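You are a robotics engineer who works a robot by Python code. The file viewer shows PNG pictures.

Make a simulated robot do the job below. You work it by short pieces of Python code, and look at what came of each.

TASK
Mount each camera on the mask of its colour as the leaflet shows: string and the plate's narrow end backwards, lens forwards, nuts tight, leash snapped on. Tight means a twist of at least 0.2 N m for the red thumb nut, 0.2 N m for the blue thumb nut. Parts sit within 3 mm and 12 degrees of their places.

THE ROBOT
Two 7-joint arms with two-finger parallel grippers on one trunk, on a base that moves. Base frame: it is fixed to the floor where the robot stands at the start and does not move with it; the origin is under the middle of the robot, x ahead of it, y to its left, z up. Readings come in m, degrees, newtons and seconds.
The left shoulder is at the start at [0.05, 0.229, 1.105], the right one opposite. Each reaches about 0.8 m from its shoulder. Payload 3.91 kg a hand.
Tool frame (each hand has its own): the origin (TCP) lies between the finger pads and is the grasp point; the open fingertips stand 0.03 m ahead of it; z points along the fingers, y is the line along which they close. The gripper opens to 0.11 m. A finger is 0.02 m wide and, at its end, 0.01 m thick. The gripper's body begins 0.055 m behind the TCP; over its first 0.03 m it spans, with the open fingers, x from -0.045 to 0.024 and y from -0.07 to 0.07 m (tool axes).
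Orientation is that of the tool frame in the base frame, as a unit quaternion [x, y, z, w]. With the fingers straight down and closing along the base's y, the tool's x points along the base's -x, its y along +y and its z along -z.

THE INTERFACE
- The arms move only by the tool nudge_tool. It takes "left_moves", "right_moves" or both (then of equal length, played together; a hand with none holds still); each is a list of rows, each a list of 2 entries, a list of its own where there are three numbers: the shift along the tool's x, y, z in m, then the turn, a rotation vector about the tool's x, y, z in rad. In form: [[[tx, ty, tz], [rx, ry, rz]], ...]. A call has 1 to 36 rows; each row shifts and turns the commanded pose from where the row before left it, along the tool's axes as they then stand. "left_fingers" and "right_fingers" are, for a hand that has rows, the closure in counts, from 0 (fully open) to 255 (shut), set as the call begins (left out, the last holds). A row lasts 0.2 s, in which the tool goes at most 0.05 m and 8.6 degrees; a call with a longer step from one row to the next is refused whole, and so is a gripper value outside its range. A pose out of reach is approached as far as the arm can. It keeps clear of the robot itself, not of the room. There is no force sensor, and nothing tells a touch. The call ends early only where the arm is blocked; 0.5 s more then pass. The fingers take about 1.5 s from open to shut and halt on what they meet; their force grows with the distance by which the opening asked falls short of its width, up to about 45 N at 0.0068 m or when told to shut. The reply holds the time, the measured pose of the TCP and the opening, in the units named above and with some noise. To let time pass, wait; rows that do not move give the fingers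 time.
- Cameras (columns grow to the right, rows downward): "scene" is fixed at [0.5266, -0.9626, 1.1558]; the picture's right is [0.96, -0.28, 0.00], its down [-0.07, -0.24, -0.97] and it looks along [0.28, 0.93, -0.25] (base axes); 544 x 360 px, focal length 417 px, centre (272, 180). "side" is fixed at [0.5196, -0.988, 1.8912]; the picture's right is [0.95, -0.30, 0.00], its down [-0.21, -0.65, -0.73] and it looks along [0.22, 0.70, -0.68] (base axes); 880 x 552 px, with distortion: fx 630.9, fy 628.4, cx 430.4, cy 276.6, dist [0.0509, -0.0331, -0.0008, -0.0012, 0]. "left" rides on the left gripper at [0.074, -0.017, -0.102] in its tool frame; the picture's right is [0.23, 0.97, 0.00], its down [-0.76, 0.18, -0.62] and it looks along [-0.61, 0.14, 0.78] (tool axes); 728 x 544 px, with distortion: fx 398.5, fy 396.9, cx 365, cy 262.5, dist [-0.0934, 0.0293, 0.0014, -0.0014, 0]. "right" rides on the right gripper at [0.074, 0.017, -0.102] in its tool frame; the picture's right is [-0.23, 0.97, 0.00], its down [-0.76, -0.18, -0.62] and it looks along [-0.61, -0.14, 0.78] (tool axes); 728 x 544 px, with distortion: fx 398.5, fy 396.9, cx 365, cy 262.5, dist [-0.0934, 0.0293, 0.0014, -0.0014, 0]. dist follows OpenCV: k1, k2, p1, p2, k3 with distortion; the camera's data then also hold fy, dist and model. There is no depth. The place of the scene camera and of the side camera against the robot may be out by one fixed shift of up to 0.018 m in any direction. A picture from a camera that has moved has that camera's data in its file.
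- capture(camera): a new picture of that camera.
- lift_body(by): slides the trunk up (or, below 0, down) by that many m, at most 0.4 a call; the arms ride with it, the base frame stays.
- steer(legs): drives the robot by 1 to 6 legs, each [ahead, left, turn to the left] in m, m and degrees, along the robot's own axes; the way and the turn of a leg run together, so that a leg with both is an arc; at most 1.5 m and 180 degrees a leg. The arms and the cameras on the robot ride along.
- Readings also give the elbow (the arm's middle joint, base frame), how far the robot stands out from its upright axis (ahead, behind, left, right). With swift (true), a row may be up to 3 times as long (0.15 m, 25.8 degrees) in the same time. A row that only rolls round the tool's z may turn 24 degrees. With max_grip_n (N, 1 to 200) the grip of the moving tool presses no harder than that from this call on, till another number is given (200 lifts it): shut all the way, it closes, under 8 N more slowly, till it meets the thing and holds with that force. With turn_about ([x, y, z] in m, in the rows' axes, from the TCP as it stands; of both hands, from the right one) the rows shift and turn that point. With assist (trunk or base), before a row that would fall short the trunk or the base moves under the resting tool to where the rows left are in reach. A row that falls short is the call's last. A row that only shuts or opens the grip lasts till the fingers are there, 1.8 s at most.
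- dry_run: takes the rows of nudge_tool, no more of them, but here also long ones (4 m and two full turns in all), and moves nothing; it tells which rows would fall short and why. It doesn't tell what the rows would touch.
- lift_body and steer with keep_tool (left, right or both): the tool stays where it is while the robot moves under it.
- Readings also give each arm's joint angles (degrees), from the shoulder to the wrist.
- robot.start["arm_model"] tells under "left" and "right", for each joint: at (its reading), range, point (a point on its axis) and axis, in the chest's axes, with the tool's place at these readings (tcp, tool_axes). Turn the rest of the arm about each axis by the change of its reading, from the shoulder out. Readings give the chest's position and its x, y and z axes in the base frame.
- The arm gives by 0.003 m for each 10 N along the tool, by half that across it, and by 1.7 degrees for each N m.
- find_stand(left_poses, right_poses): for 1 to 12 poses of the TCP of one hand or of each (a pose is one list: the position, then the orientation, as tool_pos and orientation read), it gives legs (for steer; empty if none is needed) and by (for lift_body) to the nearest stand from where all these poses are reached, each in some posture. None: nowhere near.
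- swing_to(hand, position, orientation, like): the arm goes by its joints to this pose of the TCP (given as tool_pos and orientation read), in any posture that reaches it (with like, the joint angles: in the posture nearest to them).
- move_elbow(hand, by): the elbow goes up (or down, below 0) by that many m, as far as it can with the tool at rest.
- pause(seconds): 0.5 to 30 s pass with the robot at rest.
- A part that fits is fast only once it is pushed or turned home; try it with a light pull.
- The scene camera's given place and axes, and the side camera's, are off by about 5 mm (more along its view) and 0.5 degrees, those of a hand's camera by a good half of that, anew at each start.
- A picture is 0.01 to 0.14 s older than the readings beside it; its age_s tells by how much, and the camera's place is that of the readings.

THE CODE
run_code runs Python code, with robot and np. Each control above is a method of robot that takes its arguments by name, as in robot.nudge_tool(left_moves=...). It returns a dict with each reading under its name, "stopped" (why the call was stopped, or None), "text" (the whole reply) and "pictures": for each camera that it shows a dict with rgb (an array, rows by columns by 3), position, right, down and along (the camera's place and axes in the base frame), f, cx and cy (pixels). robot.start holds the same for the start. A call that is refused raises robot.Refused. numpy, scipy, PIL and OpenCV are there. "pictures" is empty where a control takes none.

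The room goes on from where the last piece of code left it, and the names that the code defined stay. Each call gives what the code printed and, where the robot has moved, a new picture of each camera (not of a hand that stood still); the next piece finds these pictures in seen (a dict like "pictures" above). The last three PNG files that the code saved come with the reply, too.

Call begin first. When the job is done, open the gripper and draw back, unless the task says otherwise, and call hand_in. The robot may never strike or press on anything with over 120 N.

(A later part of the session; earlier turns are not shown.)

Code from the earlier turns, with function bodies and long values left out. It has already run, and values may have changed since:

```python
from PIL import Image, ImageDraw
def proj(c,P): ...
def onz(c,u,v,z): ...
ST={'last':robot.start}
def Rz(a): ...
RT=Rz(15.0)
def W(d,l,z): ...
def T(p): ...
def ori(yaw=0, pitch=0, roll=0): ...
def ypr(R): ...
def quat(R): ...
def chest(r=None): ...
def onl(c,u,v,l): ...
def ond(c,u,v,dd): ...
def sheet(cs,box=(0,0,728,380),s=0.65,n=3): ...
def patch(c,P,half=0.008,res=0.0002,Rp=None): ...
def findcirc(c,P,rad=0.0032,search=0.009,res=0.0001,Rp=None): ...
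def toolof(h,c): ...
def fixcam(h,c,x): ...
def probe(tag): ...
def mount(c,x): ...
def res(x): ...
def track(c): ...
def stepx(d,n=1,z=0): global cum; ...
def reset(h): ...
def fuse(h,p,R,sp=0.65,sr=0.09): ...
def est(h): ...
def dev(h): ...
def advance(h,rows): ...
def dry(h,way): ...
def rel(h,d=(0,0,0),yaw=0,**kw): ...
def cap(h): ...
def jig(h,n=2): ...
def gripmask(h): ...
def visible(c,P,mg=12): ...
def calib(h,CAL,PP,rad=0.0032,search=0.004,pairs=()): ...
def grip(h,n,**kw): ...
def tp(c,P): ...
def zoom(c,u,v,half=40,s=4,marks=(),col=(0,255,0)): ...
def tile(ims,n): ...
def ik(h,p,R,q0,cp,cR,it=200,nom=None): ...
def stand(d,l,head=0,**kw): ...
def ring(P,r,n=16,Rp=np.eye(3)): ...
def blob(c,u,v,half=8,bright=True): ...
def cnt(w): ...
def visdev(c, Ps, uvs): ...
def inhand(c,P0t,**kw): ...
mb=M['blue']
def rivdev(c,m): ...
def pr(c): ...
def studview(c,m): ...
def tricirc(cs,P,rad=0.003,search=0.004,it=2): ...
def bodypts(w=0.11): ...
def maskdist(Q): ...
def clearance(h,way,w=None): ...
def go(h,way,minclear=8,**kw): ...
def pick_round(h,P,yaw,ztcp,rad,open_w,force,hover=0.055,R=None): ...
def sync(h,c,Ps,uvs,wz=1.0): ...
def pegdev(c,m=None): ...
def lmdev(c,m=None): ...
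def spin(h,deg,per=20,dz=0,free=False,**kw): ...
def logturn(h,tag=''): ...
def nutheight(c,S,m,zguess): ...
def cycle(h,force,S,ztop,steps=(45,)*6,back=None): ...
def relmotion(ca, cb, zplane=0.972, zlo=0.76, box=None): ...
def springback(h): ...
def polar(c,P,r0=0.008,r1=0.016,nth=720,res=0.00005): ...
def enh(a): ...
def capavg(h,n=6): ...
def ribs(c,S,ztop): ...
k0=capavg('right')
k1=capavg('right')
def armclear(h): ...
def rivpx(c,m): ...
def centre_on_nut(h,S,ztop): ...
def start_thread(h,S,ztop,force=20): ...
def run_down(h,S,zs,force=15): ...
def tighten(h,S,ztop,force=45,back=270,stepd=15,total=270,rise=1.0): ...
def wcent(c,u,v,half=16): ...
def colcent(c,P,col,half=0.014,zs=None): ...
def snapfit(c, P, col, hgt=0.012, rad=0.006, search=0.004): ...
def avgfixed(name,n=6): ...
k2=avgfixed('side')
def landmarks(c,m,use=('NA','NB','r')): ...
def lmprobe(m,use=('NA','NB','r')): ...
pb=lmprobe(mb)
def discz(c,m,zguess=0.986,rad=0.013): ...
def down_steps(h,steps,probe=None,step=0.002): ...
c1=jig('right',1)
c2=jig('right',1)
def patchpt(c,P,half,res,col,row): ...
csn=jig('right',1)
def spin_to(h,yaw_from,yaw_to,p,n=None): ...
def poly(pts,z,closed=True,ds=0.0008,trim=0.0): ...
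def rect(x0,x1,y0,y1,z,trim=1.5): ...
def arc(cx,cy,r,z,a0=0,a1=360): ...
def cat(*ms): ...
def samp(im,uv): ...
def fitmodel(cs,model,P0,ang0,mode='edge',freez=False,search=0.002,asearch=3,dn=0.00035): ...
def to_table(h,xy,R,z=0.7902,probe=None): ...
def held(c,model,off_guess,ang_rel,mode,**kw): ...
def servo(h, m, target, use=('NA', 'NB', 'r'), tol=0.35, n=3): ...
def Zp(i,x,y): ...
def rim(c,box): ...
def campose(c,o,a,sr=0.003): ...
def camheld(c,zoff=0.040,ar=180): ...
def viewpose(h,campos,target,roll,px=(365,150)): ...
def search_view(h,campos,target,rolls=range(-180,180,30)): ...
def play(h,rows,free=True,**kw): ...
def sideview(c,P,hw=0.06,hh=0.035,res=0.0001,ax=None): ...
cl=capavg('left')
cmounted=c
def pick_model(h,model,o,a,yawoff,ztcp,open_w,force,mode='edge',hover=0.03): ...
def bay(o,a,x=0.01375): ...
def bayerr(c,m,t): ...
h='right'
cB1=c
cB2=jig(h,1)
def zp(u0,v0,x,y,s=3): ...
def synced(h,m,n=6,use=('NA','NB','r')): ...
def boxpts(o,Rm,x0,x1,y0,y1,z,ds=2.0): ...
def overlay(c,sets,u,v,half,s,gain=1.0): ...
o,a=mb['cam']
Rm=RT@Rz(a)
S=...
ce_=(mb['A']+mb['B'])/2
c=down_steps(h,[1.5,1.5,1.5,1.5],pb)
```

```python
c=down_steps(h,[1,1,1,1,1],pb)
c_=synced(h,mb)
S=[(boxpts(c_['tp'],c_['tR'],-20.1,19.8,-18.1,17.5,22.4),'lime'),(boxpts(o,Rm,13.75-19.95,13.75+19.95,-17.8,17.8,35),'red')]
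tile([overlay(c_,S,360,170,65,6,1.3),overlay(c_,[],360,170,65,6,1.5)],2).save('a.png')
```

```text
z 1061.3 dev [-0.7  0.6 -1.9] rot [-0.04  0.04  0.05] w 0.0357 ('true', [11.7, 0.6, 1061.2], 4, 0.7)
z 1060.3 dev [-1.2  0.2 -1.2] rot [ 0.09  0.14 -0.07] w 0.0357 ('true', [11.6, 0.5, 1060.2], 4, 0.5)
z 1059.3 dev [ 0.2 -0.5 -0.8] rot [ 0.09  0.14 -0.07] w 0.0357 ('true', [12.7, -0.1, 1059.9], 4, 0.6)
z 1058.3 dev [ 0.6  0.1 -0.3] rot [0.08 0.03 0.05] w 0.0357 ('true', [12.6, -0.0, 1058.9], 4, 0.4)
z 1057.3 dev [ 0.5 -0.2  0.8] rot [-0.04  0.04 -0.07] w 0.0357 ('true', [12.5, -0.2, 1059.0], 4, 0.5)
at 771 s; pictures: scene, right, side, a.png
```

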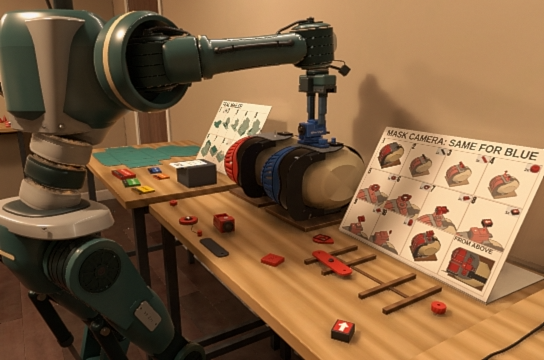

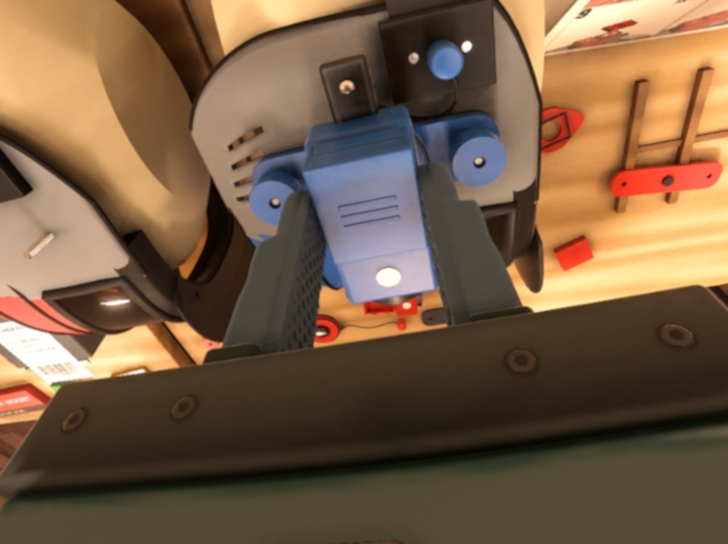

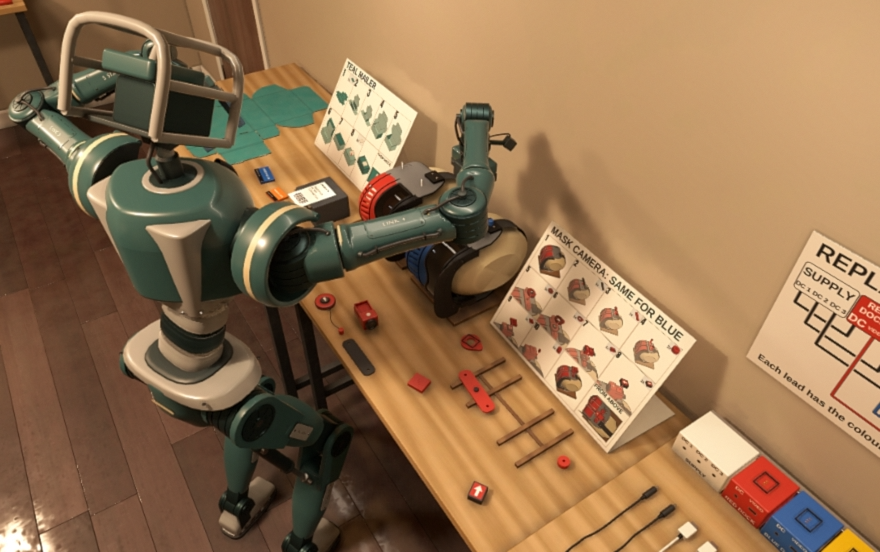

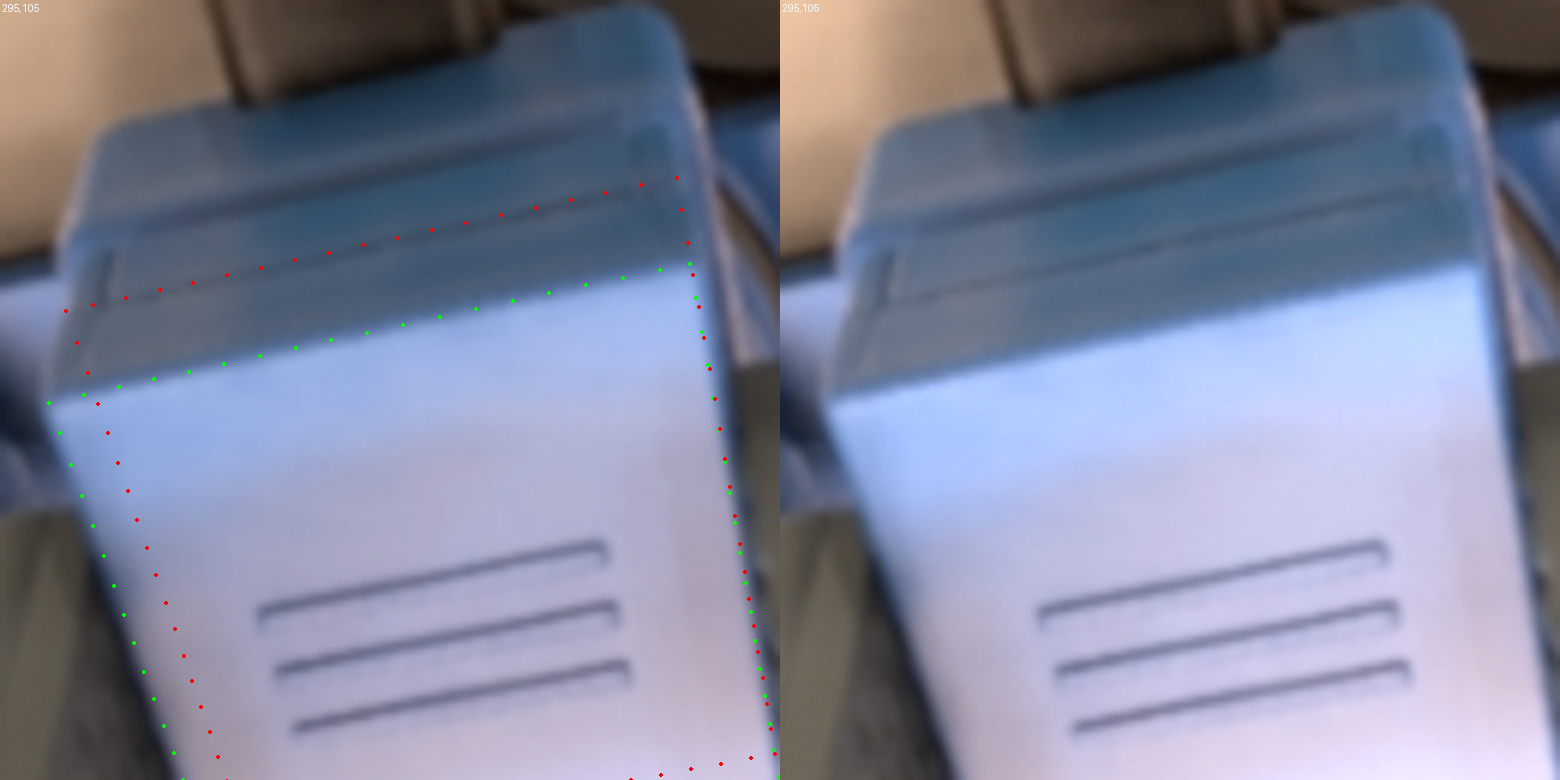

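```python
c=down_steps(h,[1.5,1.5,1,1,1],pb)
c=down_steps(h,[-3,-3,-1.5,-1,-0.7],pb)
```

```text
z 1055.8 dev [-0.1 -0.2  2.5] rot [-0.29 -0.16  0.05] w 0.0357 ('true', [12.4, -0.1, 1059.0], 4, 0.6)
z 1054.3 dev [-0.2 -0.2  4.1] rot [-0.29 -0.16  0.05] w 0.0357 ('true', [12.3, -0.1, 1059.0], 4, 0.6)
z 1053.3 dev [-0.2 -0.2  5.1] rot [-0.29 -0.16  0.05] w 0.0357 ('true', [12.3, -0.1, 1058.9], 4, 0.5)
z 1052.3 dev [-0.2 -0.2  6. ] rot [-0.18 -0.17  0.05] w 0.0357 ('true', [12.3, -0.1, 1058.9], 4, 0.6)
z 1051.3 dev [-0.2 -0.2  7. ] rot [-0.19 -0.28  0.05] w 0.0357 ('true', [12.3, -0.1, 1059.0], 4, 0.6)
z 1054.3 dev [-0.  -0.2  4. ] rot [-0.17 -0.06  0.05] w 0.0357 ('true', [12.4, -0.2, 1058.9], 4, 0.4)
z 1057.3 dev [0.5 0.9 1.1] rot [-0.41 -0.14  0.05] w 0.0357 ('true', [12.4, -0.0, 1058.8], 4, 0.4)
z 1058.8 dev [ 0.3  0.7 -0.4] rot [-0.29 -0.16  0.05] w 0.0357 ('true', [12.2, -0.2, 1058.9], 4, 0.4)
z 1059.8 dev [ 0.5  0.9 -1.4] rot [-0.39 -0.03  0.05] w 0.0357 ('true', [12.3, -0.0, 1058.8], 4, 0.6)
z 1060.5 dev [ 0.5  0.9 -2.1] rot [-0.41 -0.14  0.05] w 0.0357 ('true', [12.3, -0.0, 1058.9], 4, 0.6)
at 776 s; pictures: scene, side
```

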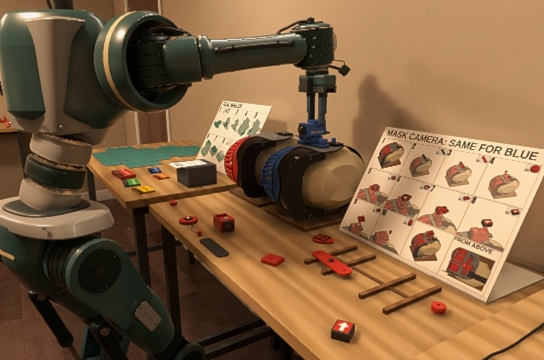

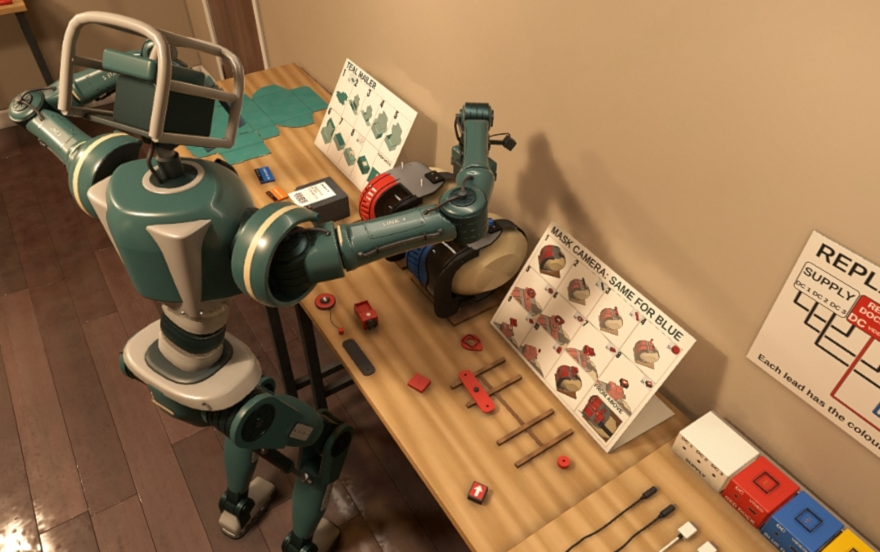

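```python
c=down_steps(h,[2.5],pb)
print(grip(h,cnt(0.046)))
rel(h,(0,0,14),step=0.004,quiet=True,free=False); reset(h); rel(h,(0,0,25),step=0.012,quiet=True); cK2=jig(h,1)
Ps,uv=landmarks(cK2,mb); sync(h,cK2,Ps,uv)
print(campose(cK2,*mb['cam'])[:3]); 
Sn=W(1.0123,-0.1731,0.9893); Sn1,v1=snapfit(cK2,Sn,'blue',hgt=0.013,rad=0.00625); print(T(Sn1))
go(h,(W(1.0123,-0.1711,1.085),ori(-90)),step=0.015,fingers=cnt(0.024)); cK3=jig(h,1)
Ps,uv=landmarks(cK3,mb); print(len(Ps))
if len(Ps)>1: sync(h,cK3,Ps,uv)
Sn2,v2=snapfit(cK3,Sn,'blue',hgt=0.013,rad=0.00625); print(T(Sn2))
tile([v1,v2,zoom(cK2,380,150,120,2),zoom(cK3,340,130,120,2)],4).save('a.png')
```

```text
z 1058.0 dev [0.3 0.7 0.4] rot [-0.19 -0.28  0.05] w 0.0357 ('true', [12.2, -0.2, 1059.0], 4, 0.5)
0.0463
sync [ 0.3  -0.25  1.22] res px [-0.9  0.7  1.1 -1.3 -0.2  0.2  0.   0.7]
(array([0.9699, 0.1193, 0.9924]), np.float64(0.670268074242216), np.float64(70.2))
[ 1.0124 -0.175   0.9893]
right cmd [1012.3 -170.4 1084.6] [-89.7    0.06  -0.07] dev [ 0.   0.8 -0.5] [-0.01  0.02  0.07] w 0.0246 q [99, 45, -89, 65, -87, 99, -45]
3
sync [ 0.8  -1.71  1.2 ] res px [-1.5 -1.6  2.8  3.  -1.2 -1. ]
[ 1.0125 -0.1738  0.9893]
at 785 s; pictures: scene, right, side, a.png
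```

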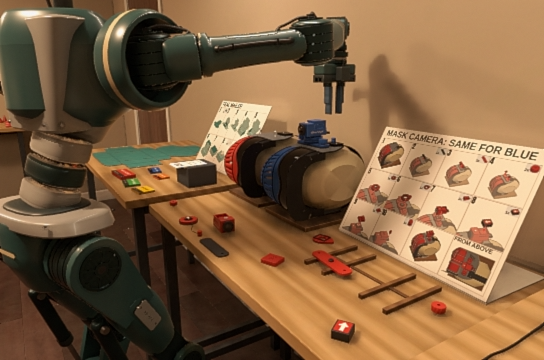

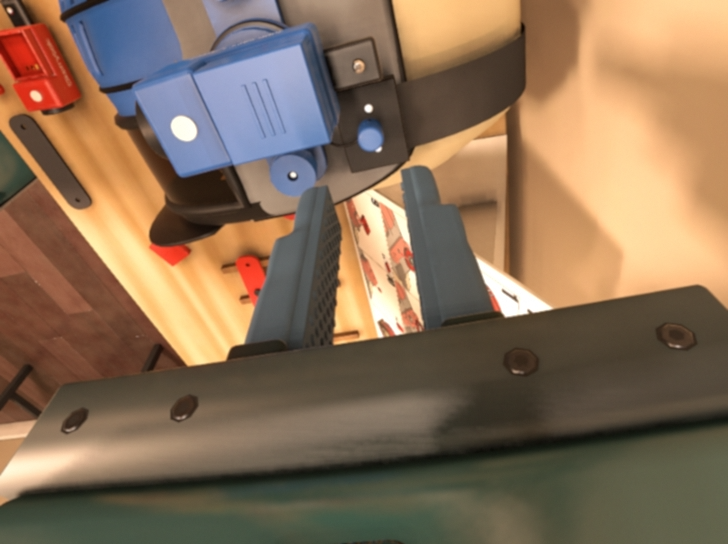

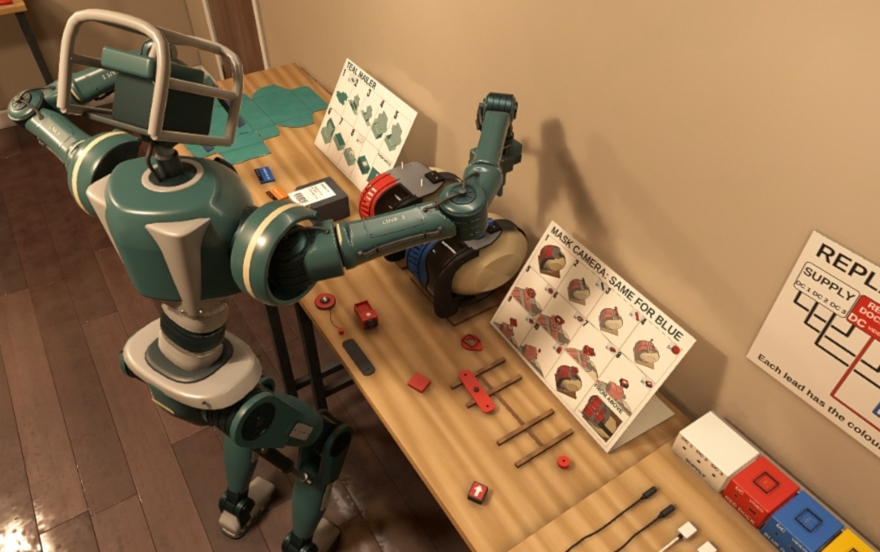

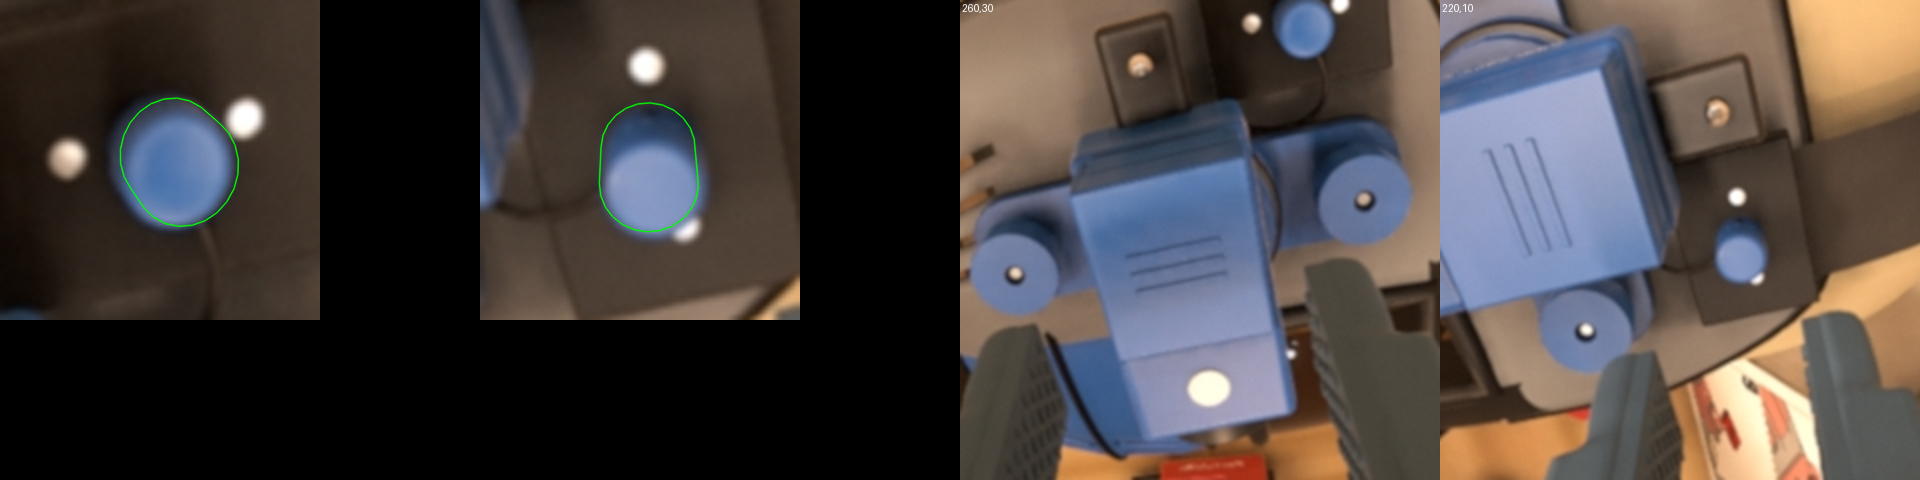

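```python
def lm2(c,m,keys):
    Ps,uv=landmarks(c,m); keep=[i for i,P in enumerate(Ps) if any(np.allclose(P,m[k]) for k in keys)]
    return [Ps[i] for i in keep],[uv[i] for i in keep]
c=jig(h,1); Ps,uv=lm2(c,mb,['r1','NB','NA']); sync(h,c,Ps,uv)
Pt,s_,v=findcirc(c,W(1.0124,-0.1738,0.9893),rad=0.0060,search=0.003); print(T(Pt))
Pt2,e,vs=tricirc([cK2,c],Pt,rad=0.006,search=0.002); print(T(Pt2),e)
go(h,(np.r_[(Pt+W(0,0.002,0))[:2],1.035],ori(-90)),step=0.01,check=False); c=jig(h,1)
Pt3,s_,v3=findcirc(c,Pt,rad=0.0060,search=0.003); print(1000*T(Pt3-c['tp']))
tile([Image.fromarray(v),Image.fromarray(v3)]+vs+[zoom(c,340,160,120,2)],5).save('a.png')
```

```text
sync [-0.13  0.72  0.03] res px [-0.2 -0.2  0.2  0.2]
[ 1.0122 -0.1739  0.9893]
[ 1.0121 -0.1739  0.9894] [0.2, 0.2]
right cmd [1012.2 -171.9 1034.6] [-89.95   0.02  -0.07] dev [ 0.2  0.3 -2.5] [-0.09  0.27  0.22] w 0.0246 q [94, 47, -90, 67, -89, 94, -44]
[ -0.9084  -3.0061 -44.5199]
at 789 s; pictures: scene, right, side
```

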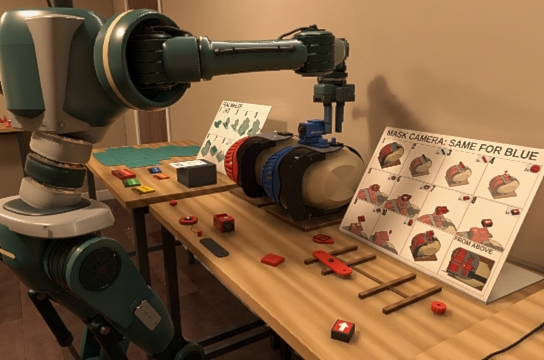

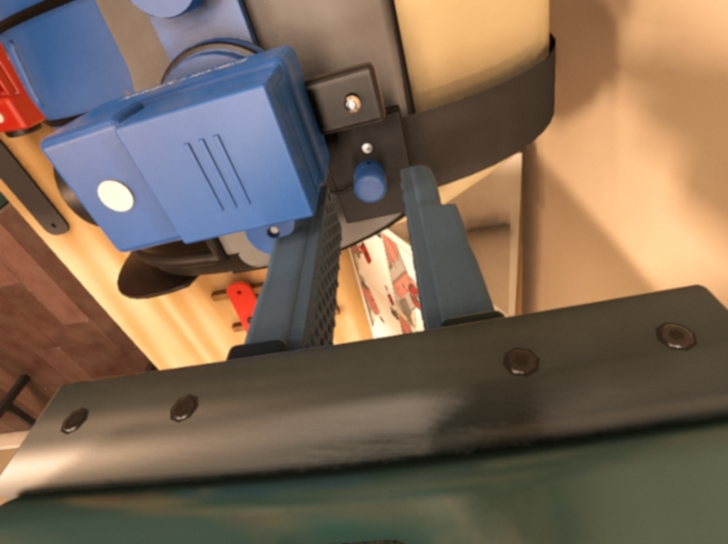

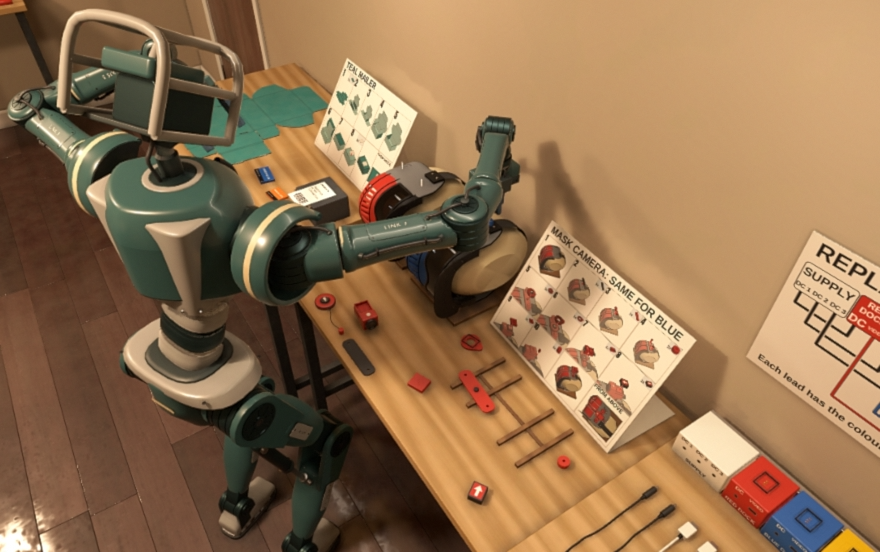

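```python
rel(h,(-0.7,-1.0,-12),step=0.006,quiet=True); c=cap(h)
rel(h,(0,0,1011.6-1000*est(h)[0][2]),step=0.004,free=False); c=cap(h)
Pt3,s_,v3=findcirc(c,Pt,rad=0.0060,search=0.003); print(1000*T(Pt3-c['tp']))
print(grip(h,255,max_grip_n=25))
rel(h,(0,0,6),step=0.003,quiet=True); rel(h,(4,0,10),step=0.006,quiet=True); c=cap(h)
ts,v=inhand(c,[-0.002,0,0.0223],rad=0.006,search=0.003); print(ts*1000)
tile([Image.fromarray(v3),Image.fromarray(v),zoom(c,364,200,80,3)],3).save('a.png')
```

```text
right cmd [1011.4 -172.5 1011.6] [-90.14   0.04  -0.13] dev [ 0.8  0.6 -1.5] [-0.03 -0.04 -0.15] w 0.0246 q [91, 47, -90, 68, -89, 91, -44]
[  0.1846  -1.4273 -21.6707]
0.0119
[-1.75 -0.4  22.3 ]
at 793 s; pictures: scene, right, side, a.png
```

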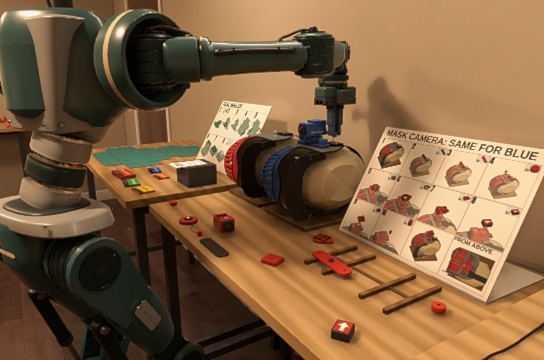

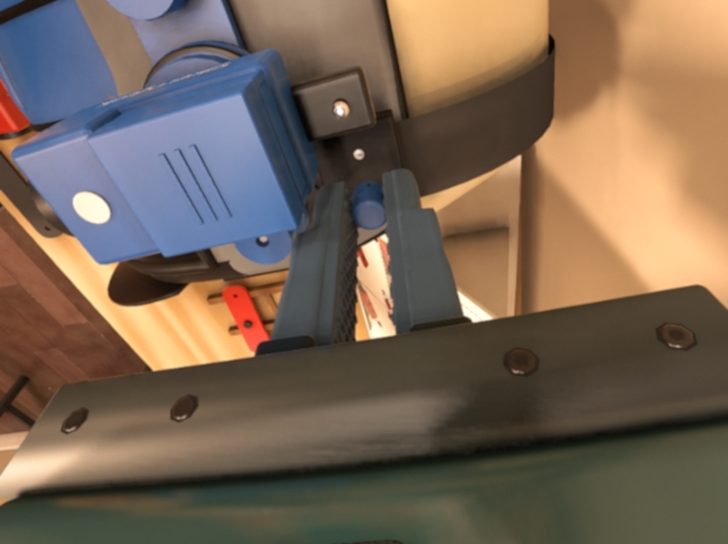

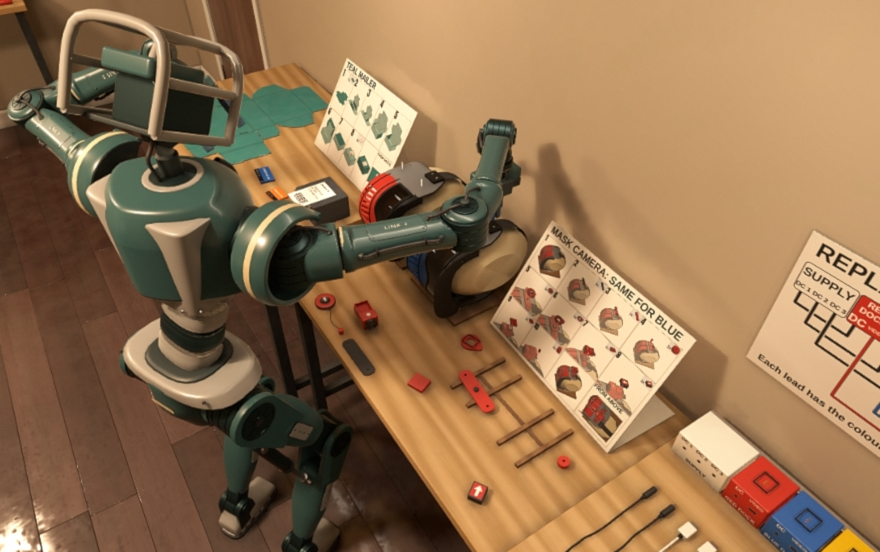

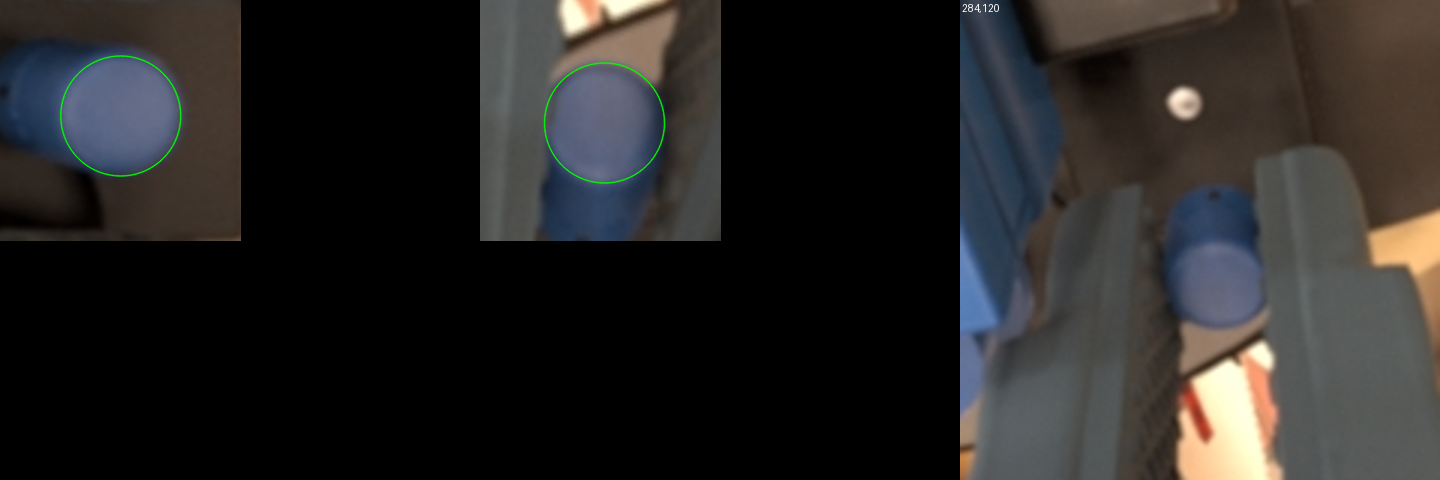

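```python
go(h,(W(1.032,-0.176,1.04),ori(-90)),step=0.008,check=False)
spin(h,180,15); print(ypr(est(h)[1]),ST['last']['right_joint angles'])
c=jig(h,1); ts,v=inhand(c,ts,rad=0.006,search=0.002); print(ts*1000)
R=ori(-270); p=W(1.0135,-0.1735,0)-R@ts
go(h,(np.r_[p[:2],1.017],R),step=0.006,check=False); c=jig(h,1)
print(lmdev(c,mb) if 0 else '', [ (k,(1000*T(onz(c,*blob(c,*proj(c,mb[k])[0],half=9),mb[k][2])-mb[k])).round(1)) for k in('r1','r2')])
zoom(c,364,190,100,4,proj(c,np.array([mb['r1'],mb['r2']]))).save('a.png')
```

```text
right cmd [1031.9 -175.9 1039.9] [-89.97  -0.03   0.01] dev [-0.3  0.7 -0.5] [ 0.2  -0.1   0.24] w 0.0118 q [94, 44, -89, 60, -89, 94, -49]
[90.0343  0.0288 -0.014 ] [96.7, 43.6, -92.9, 59.3, -86.9, 93.9, 130.8]
[-1.6  -0.05 22.3 ]
right cmd [1013.4 -175.1 1017.1] [89.97  0.03  0.09] dev [-0.3  0.   0.5] [ 0.1   0.3  -0.11] w 0.0118 q [94, 47, -93, 67, -87, 92, 135]
 [('r1', array([-1.2,  2.1,  0. ])), ('r2', array([-0.8,  0.4,  0. ]))]
at 801 s; pictures: scene, right, side, a.png
```

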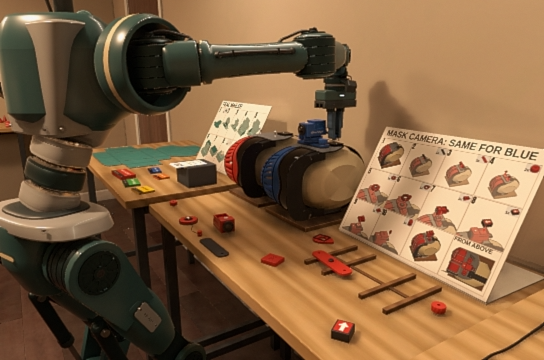

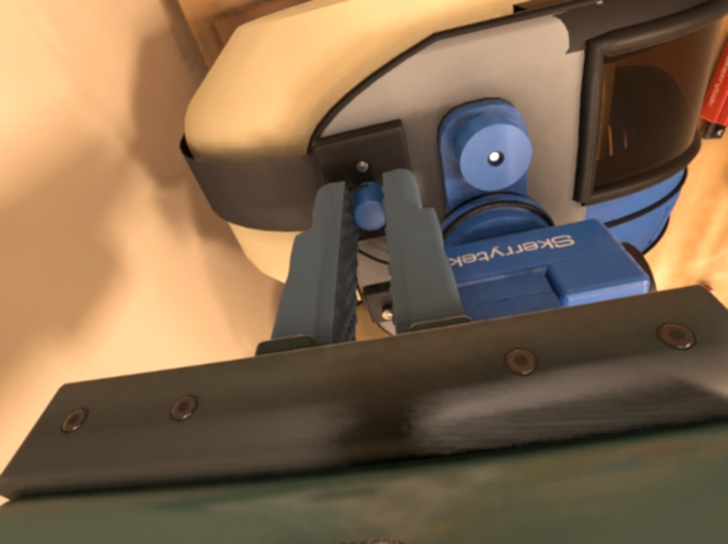

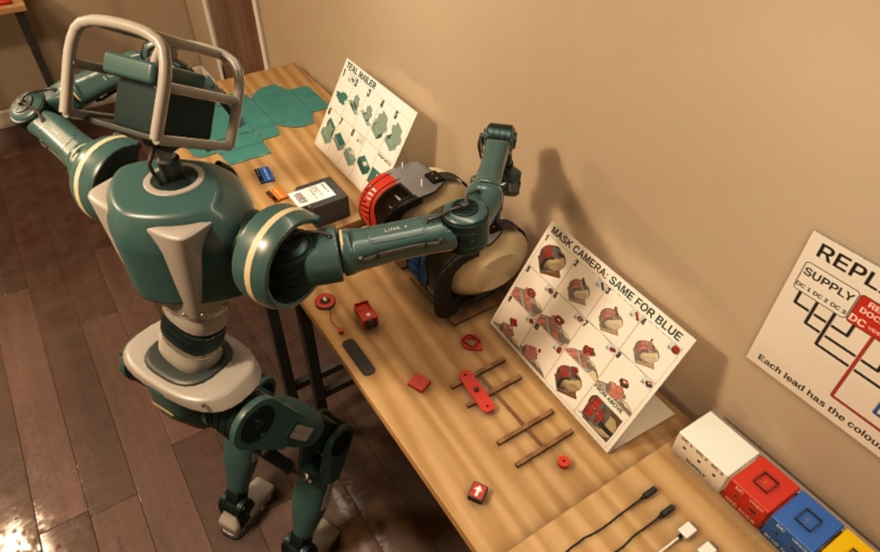

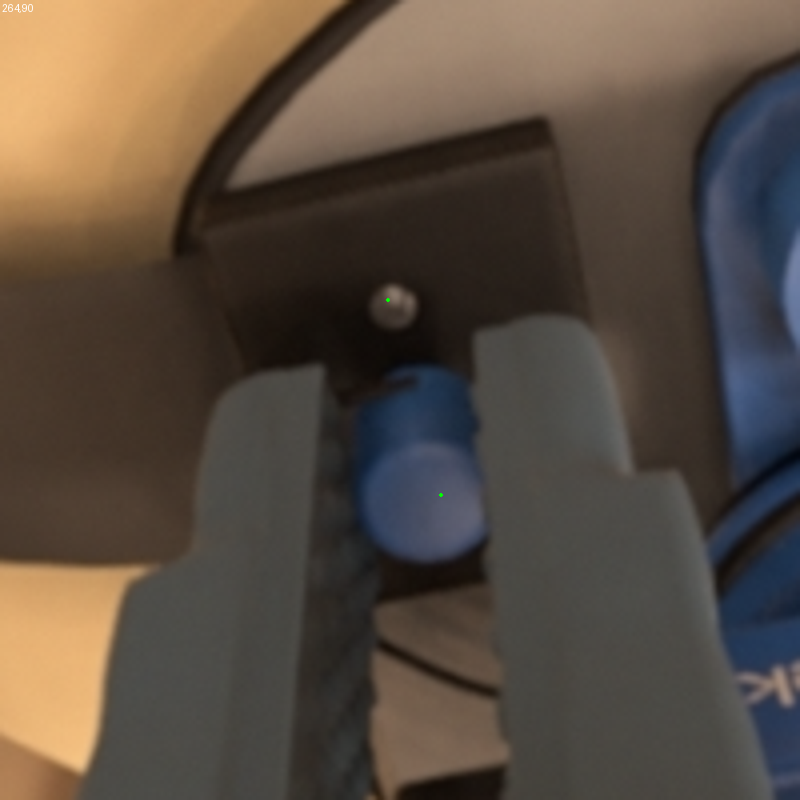

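```python
c=down_steps(h,[2.5,1.5,1,0.8])
print(grip(h,cnt(0.024)))
rel(h,(0,0,16),step=0.004,quiet=True,free=False); reset(h); rel(h,(0,0,50),step=0.015,quiet=True)
spin(h,-180,20); go(h,(W(1.013,-0.1715,1.04),ori(-90)),step=0.01,check=False); c=jig(h,1)
Pt,s_,v=findcirc(c,W(1.0135,-0.1735,0.9893),rad=0.0060,search=0.003); print(T(Pt),1000*T(Pt-c['tp']))
tile([Image.fromarray(v),zoom(c,364,170,80,3)],3).save('a.png')
```

```text
z 1015.2 dev [-0.3  0.  -0.4] rot [ 0.04  0.05 -0.01] w 0.0118 
z 1013.7 dev [-0.6  0.1 -0.2] rot [ 0.06  0.21 -0.01] w 0.0118 
z 1012.7 dev [-0.4  0.2 -1.3] rot [ 0.06  0.21 -0.01] w 0.0118 
z 1011.9 dev [-0.2  0.5 -0.1] rot [ 0.06  0.21 -0.01] w 0.0118 
0.0239
right cmd [1014.4 -172.4 1038.7] [-90.2    0.04   0.3 ] dev [ 0.4 -0.3 -0.4] [-0.   -0.02 -0.01] w 0.0239 q [94, 47, -88, 67, -90, 95, -44]
[ 1.0131 -0.1749  0.9893] [ -0.7667  -1.4911 -49.7485]
at 811 s; pictures: scene, right, side, a.png
```

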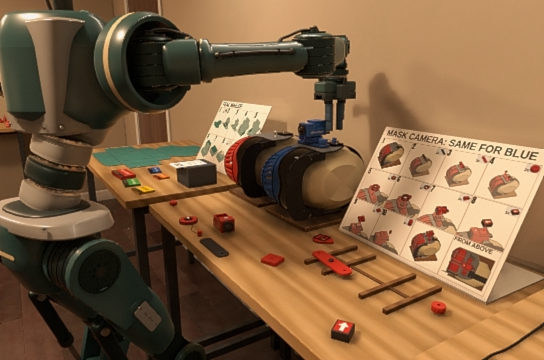

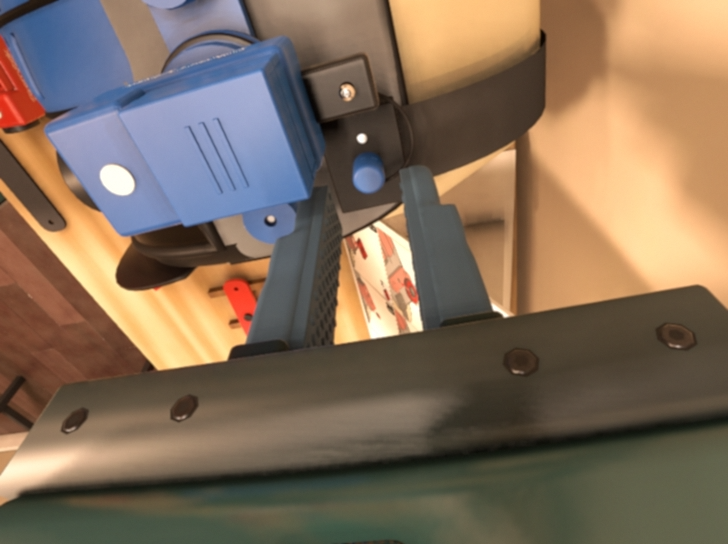

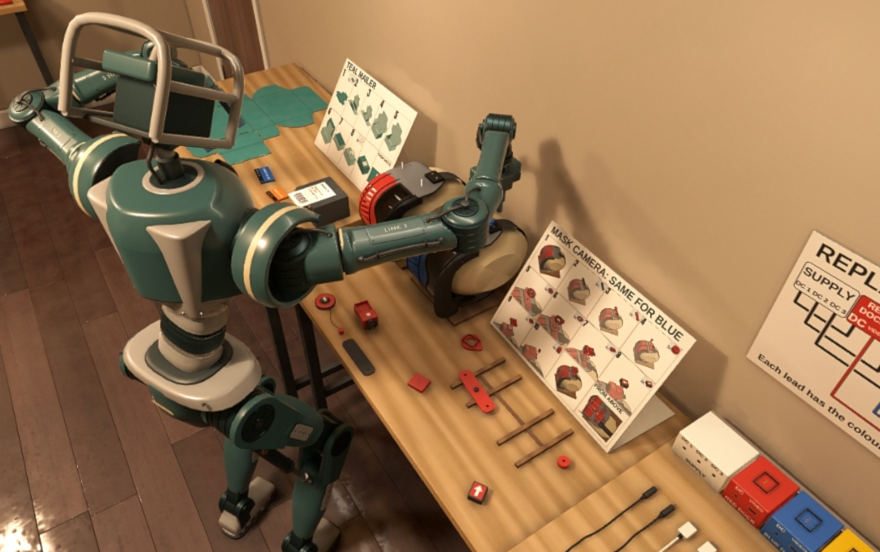

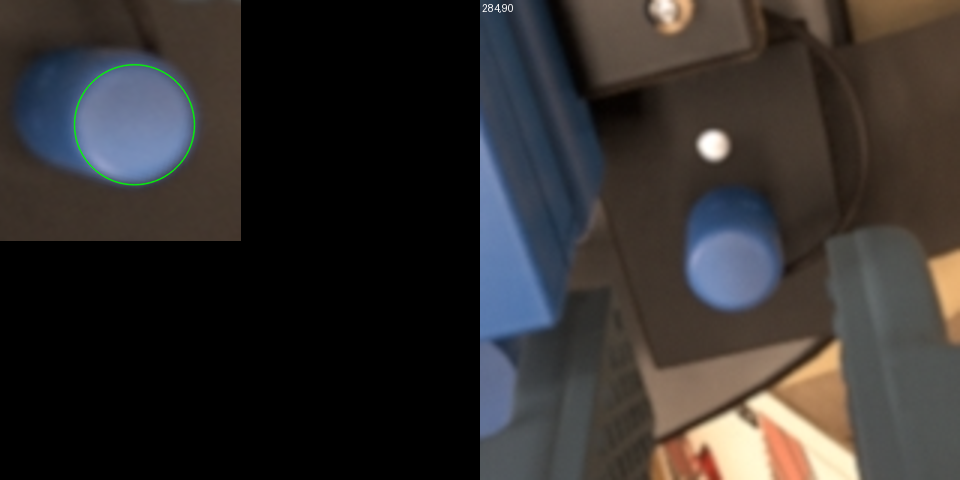

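```python
Ps,uv=lm2(c,mb,['r1','NB','NA']); sync(h,c,Ps,uv); o,a=mb['cam']
STUD,e,vs=tricirc([cK2,c,cB2,cB1],o+RT@Rz(a)@np.array([0.0482,0,0.0152]),rad=0.0026,search=0.002); print(1000*T(STUD-o),e,T(STUD)); tile(vs,4).save('b.png')
Pt,s_,v=findcirc(c,Pt,rad=0.0060,search=0.003)
go(h,(np.r_[(Pt+W(0,0.002,0))[:2],1.0117],ori(-90)),step=0.005,check=False,free=False); c=cap(h)
print(grip(h,255,max_grip_n=25))
rel(h,(0,0,6),step=0.003,quiet=True); rel(h,(4,0,10),step=0.006,quiet=True); rel(h,(14,0,14),step=0.008,quiet=True)
spin(h,89.4,15); c=jig(h,1)
ts,v=inhand(c,[-0.002,0,0.0223],rad=0.006,search=0.003); print(ts*1000)
R=ori(-179.4); p=STUD-R@ts
go(h,[(W(1.030,-0.16,1.053),R),(np.r_[p[:2],1.053],R)],step=0.006,check=False); c=jig(h,1)
Ps,uv=lm2(c,mb,['r1','r2','NB','NA']); print(len(Ps)); sync(h,c,Ps,uv)
Pw,s_,v2=findcirc(c,STUD,rad=0.0026,search=0.002); print('stud seen',1000*T(Pw-STUD),'stud-snap',1000*T(Pw-(c['tp']+c['tR']@ts)))
tile([Image.fromarray(v),Image.fromarray(v2),zoom(c,364,180,70,5,proj(c,STUD))],3).save('a.png')
```

```text
sync [ 0.3  -0.18  0.45] res px [-0.1 -0.6  0.1  0.7]
[48.2816  0.3753 13.6323] [0.2, 0.9, 0.3, 0.3] [ 1.0159 -0.1351  1.006 ]
right cmd [1013.3 -173.3 1011.7] [-90.  -0.   0.] dev [-1.7  1.9  0.9] [-0.04 -0.32 -0.05] w 0.0239 q [91, 47, -88, 68, -90, 92, -44]
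0.0115
[-2.35 -0.15 22.3 ]
right cmd [1018.2 -134.9 1052.8] [-179.45   -0.06    0.01] dev [-0.1  1.2 -0.5] [-0.02 -0.17 -0.15] w 0.0115 q [95, 40, -88, 61, -90, 96, 46]
3
sync [ 0.26 -0.28  0.47] res px [-0.2 -0.2 -0.2 -0.1  0.5  0.4]
stud seen [-0.2   0.35  0.  ] stud-snap [ -0.375    0.178  -24.8175]
at 822 s; pictures: scene, right, side, b.png
```

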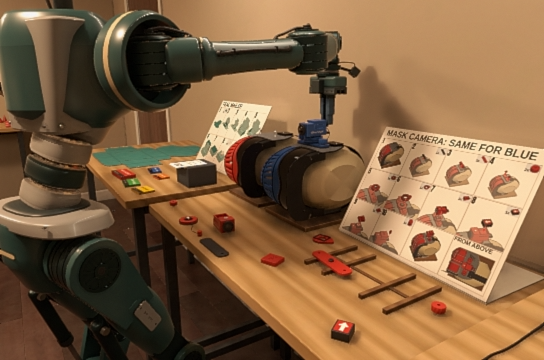

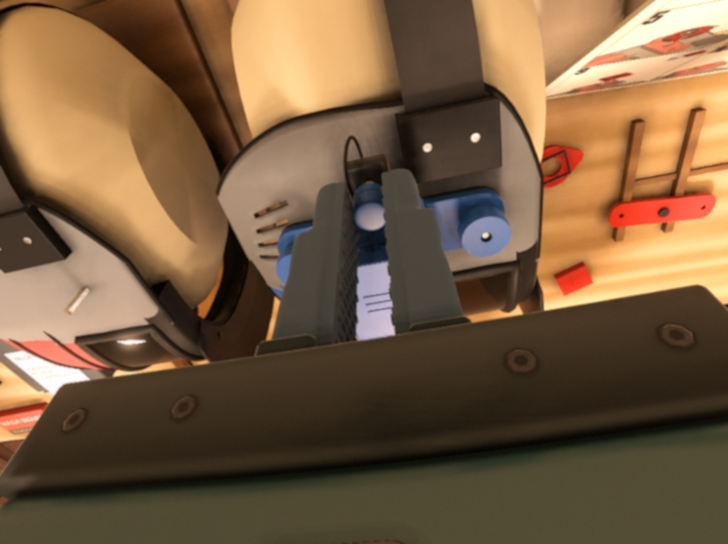

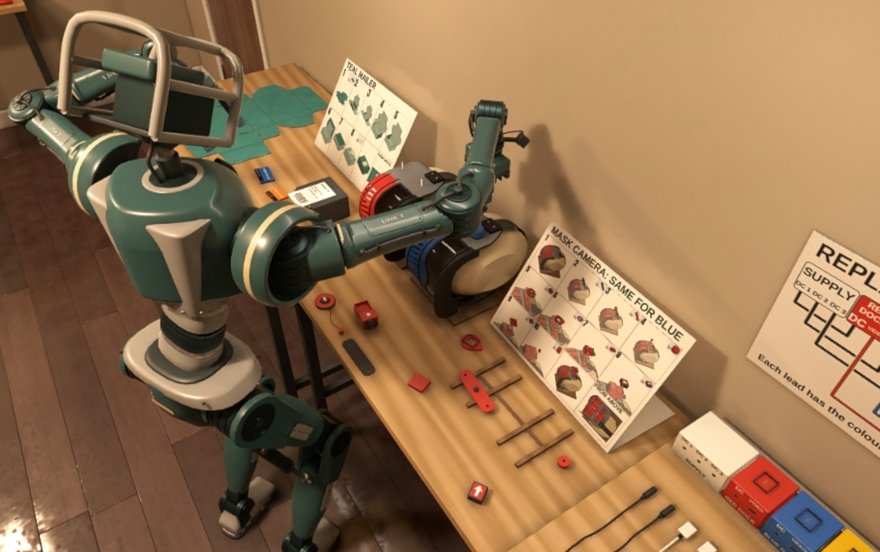

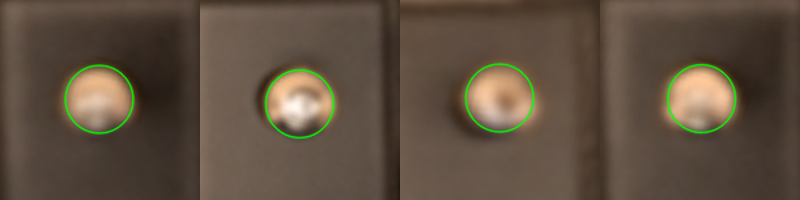

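```python
pb2=lmprobe(mb,('NB','r'))
print('want',1000*T(p-ce_))
c=servo(h,mb,np.r_[p[:2],1.0465],use=('NB','r'),tol=0.3,n=3)
c=down_steps(h,[1.5,1.5,1.5,1.5,1.5,1.5],pb2)
zoom(c,364,180,70,6).save('a.png')
```

```text
want [50.5707  0.0649 39.8277]
servo err [-0.71 -0.36 -7.81] 3 0.3
servo err [-0.54  0.3  -0.63] 3 0.5
servo err [ 0.63 -0.31 -0.43] 3 0.4
z 1043.8 dev [-0.2  0.   0.2] rot [-0.   -0.11 -0.03] w 0.0115 ('true', [51.2, -0.5, 1045.8], 3, 0.3)
z 1042.3 dev [-1.3  1.4 -0.3] rot [-0.   -0.11 -0.03] w 0.0115 ('true', [50.2, 0.3, 1043.7], 3, 0.4)
z 1040.8 dev [-0.3 -0.4  1.2] rot [ 0.09 -0.24 -0.03] w 0.0115 ('true', [50.2, -0.0, 1043.0], 3, 0.5)
z 1039.3 dev [-0.5  0.6 -0.9] rot [-0.   -0.11 -0.03] w 0.0115 ('true', [50.4, -0.0, 1040.9], 3, 0.5)
z 1037.8 dev [-0.5  0.7  0.5] rot [-0.   -0.11 -0.03] w 0.0115 ('true', [50.4, 0.1, 1040.8], 3, 0.5)
z 1036.3 dev [0.1 0.8 2.8] rot [ 0.34 -0.15 -0.03] w 0.0115 ('true', [50.7, 0.4, 1040.9], 3, 0.4)
at 828 s; pictures: scene, right, side, a.png
```

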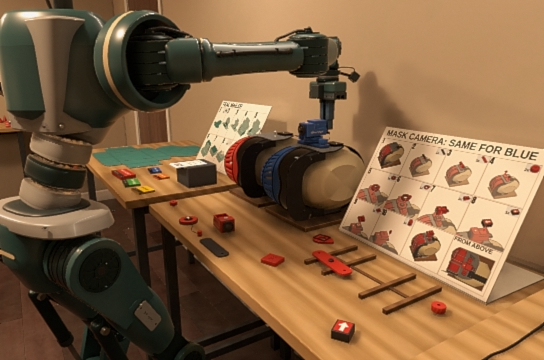

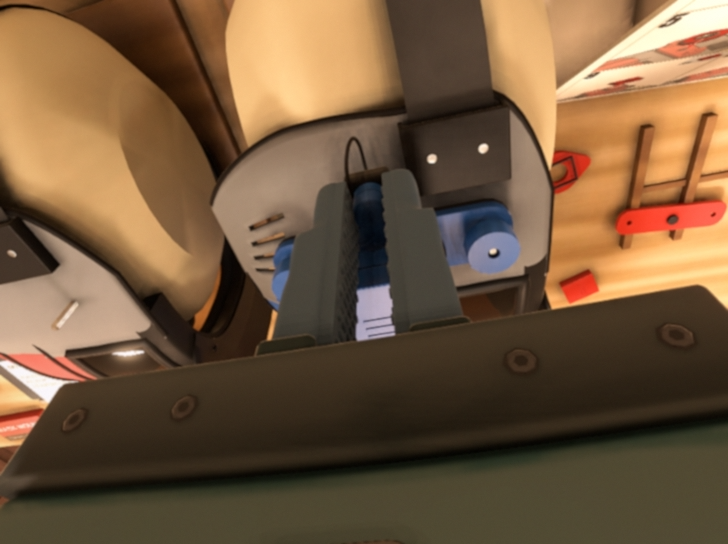

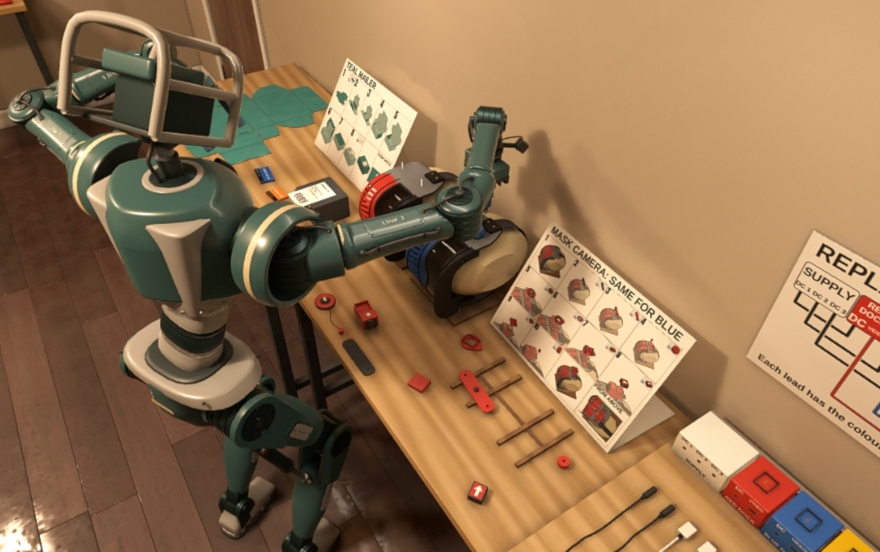

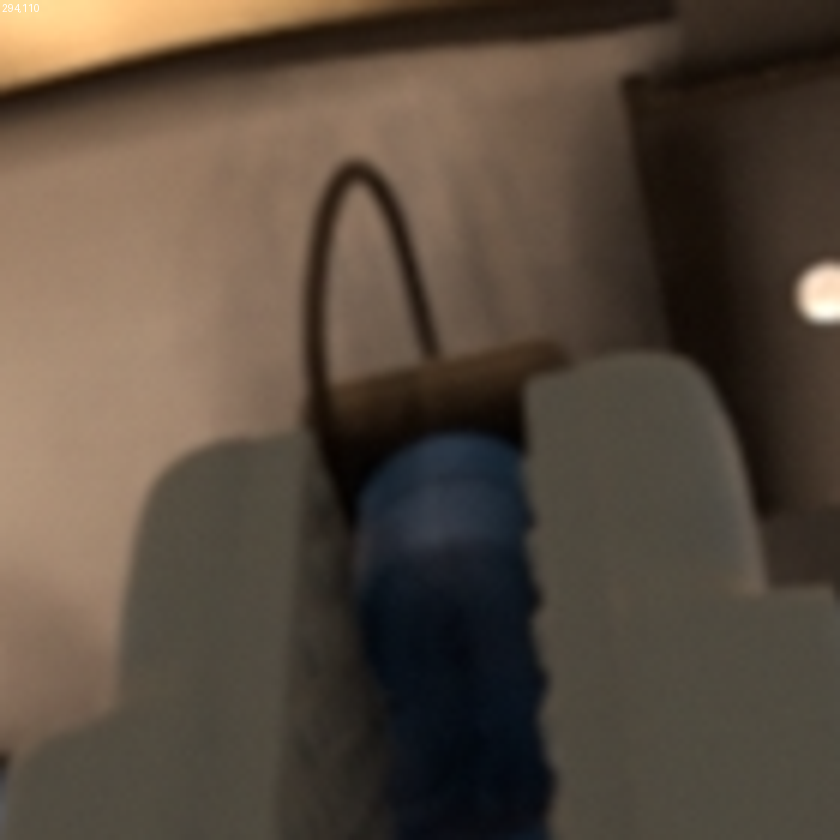

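```python
cS0=c
c=down_steps(h,[0.8,0.8,0.8],pb2)
tile([zoom(cS0,364,230,110,3),zoom(c,364,230,110,3)],2).save('a.png')
```

```text
z 1035.5 dev [-0.   0.8  3.6] rot [ 0.19 -0.37 -0.03] w 0.0115 ('true', [50.7, 0.5, 1040.9], 3, 0.4)
z 1034.7 dev [-0.3  0.8  4.3] rot [ 0.19 -0.37 -0.03] w 0.0115 ('true', [50.7, 0.5, 1040.9], 3, 0.4)
z 1033.9 dev [-0.3  0.8  5.1] rot [ 0.19 -0.37 -0.03] w 0.0115 ('true', [50.7, 0.6, 1040.8], 3, 0.4)
at 829 s; pictures: scene, side, a.png
```

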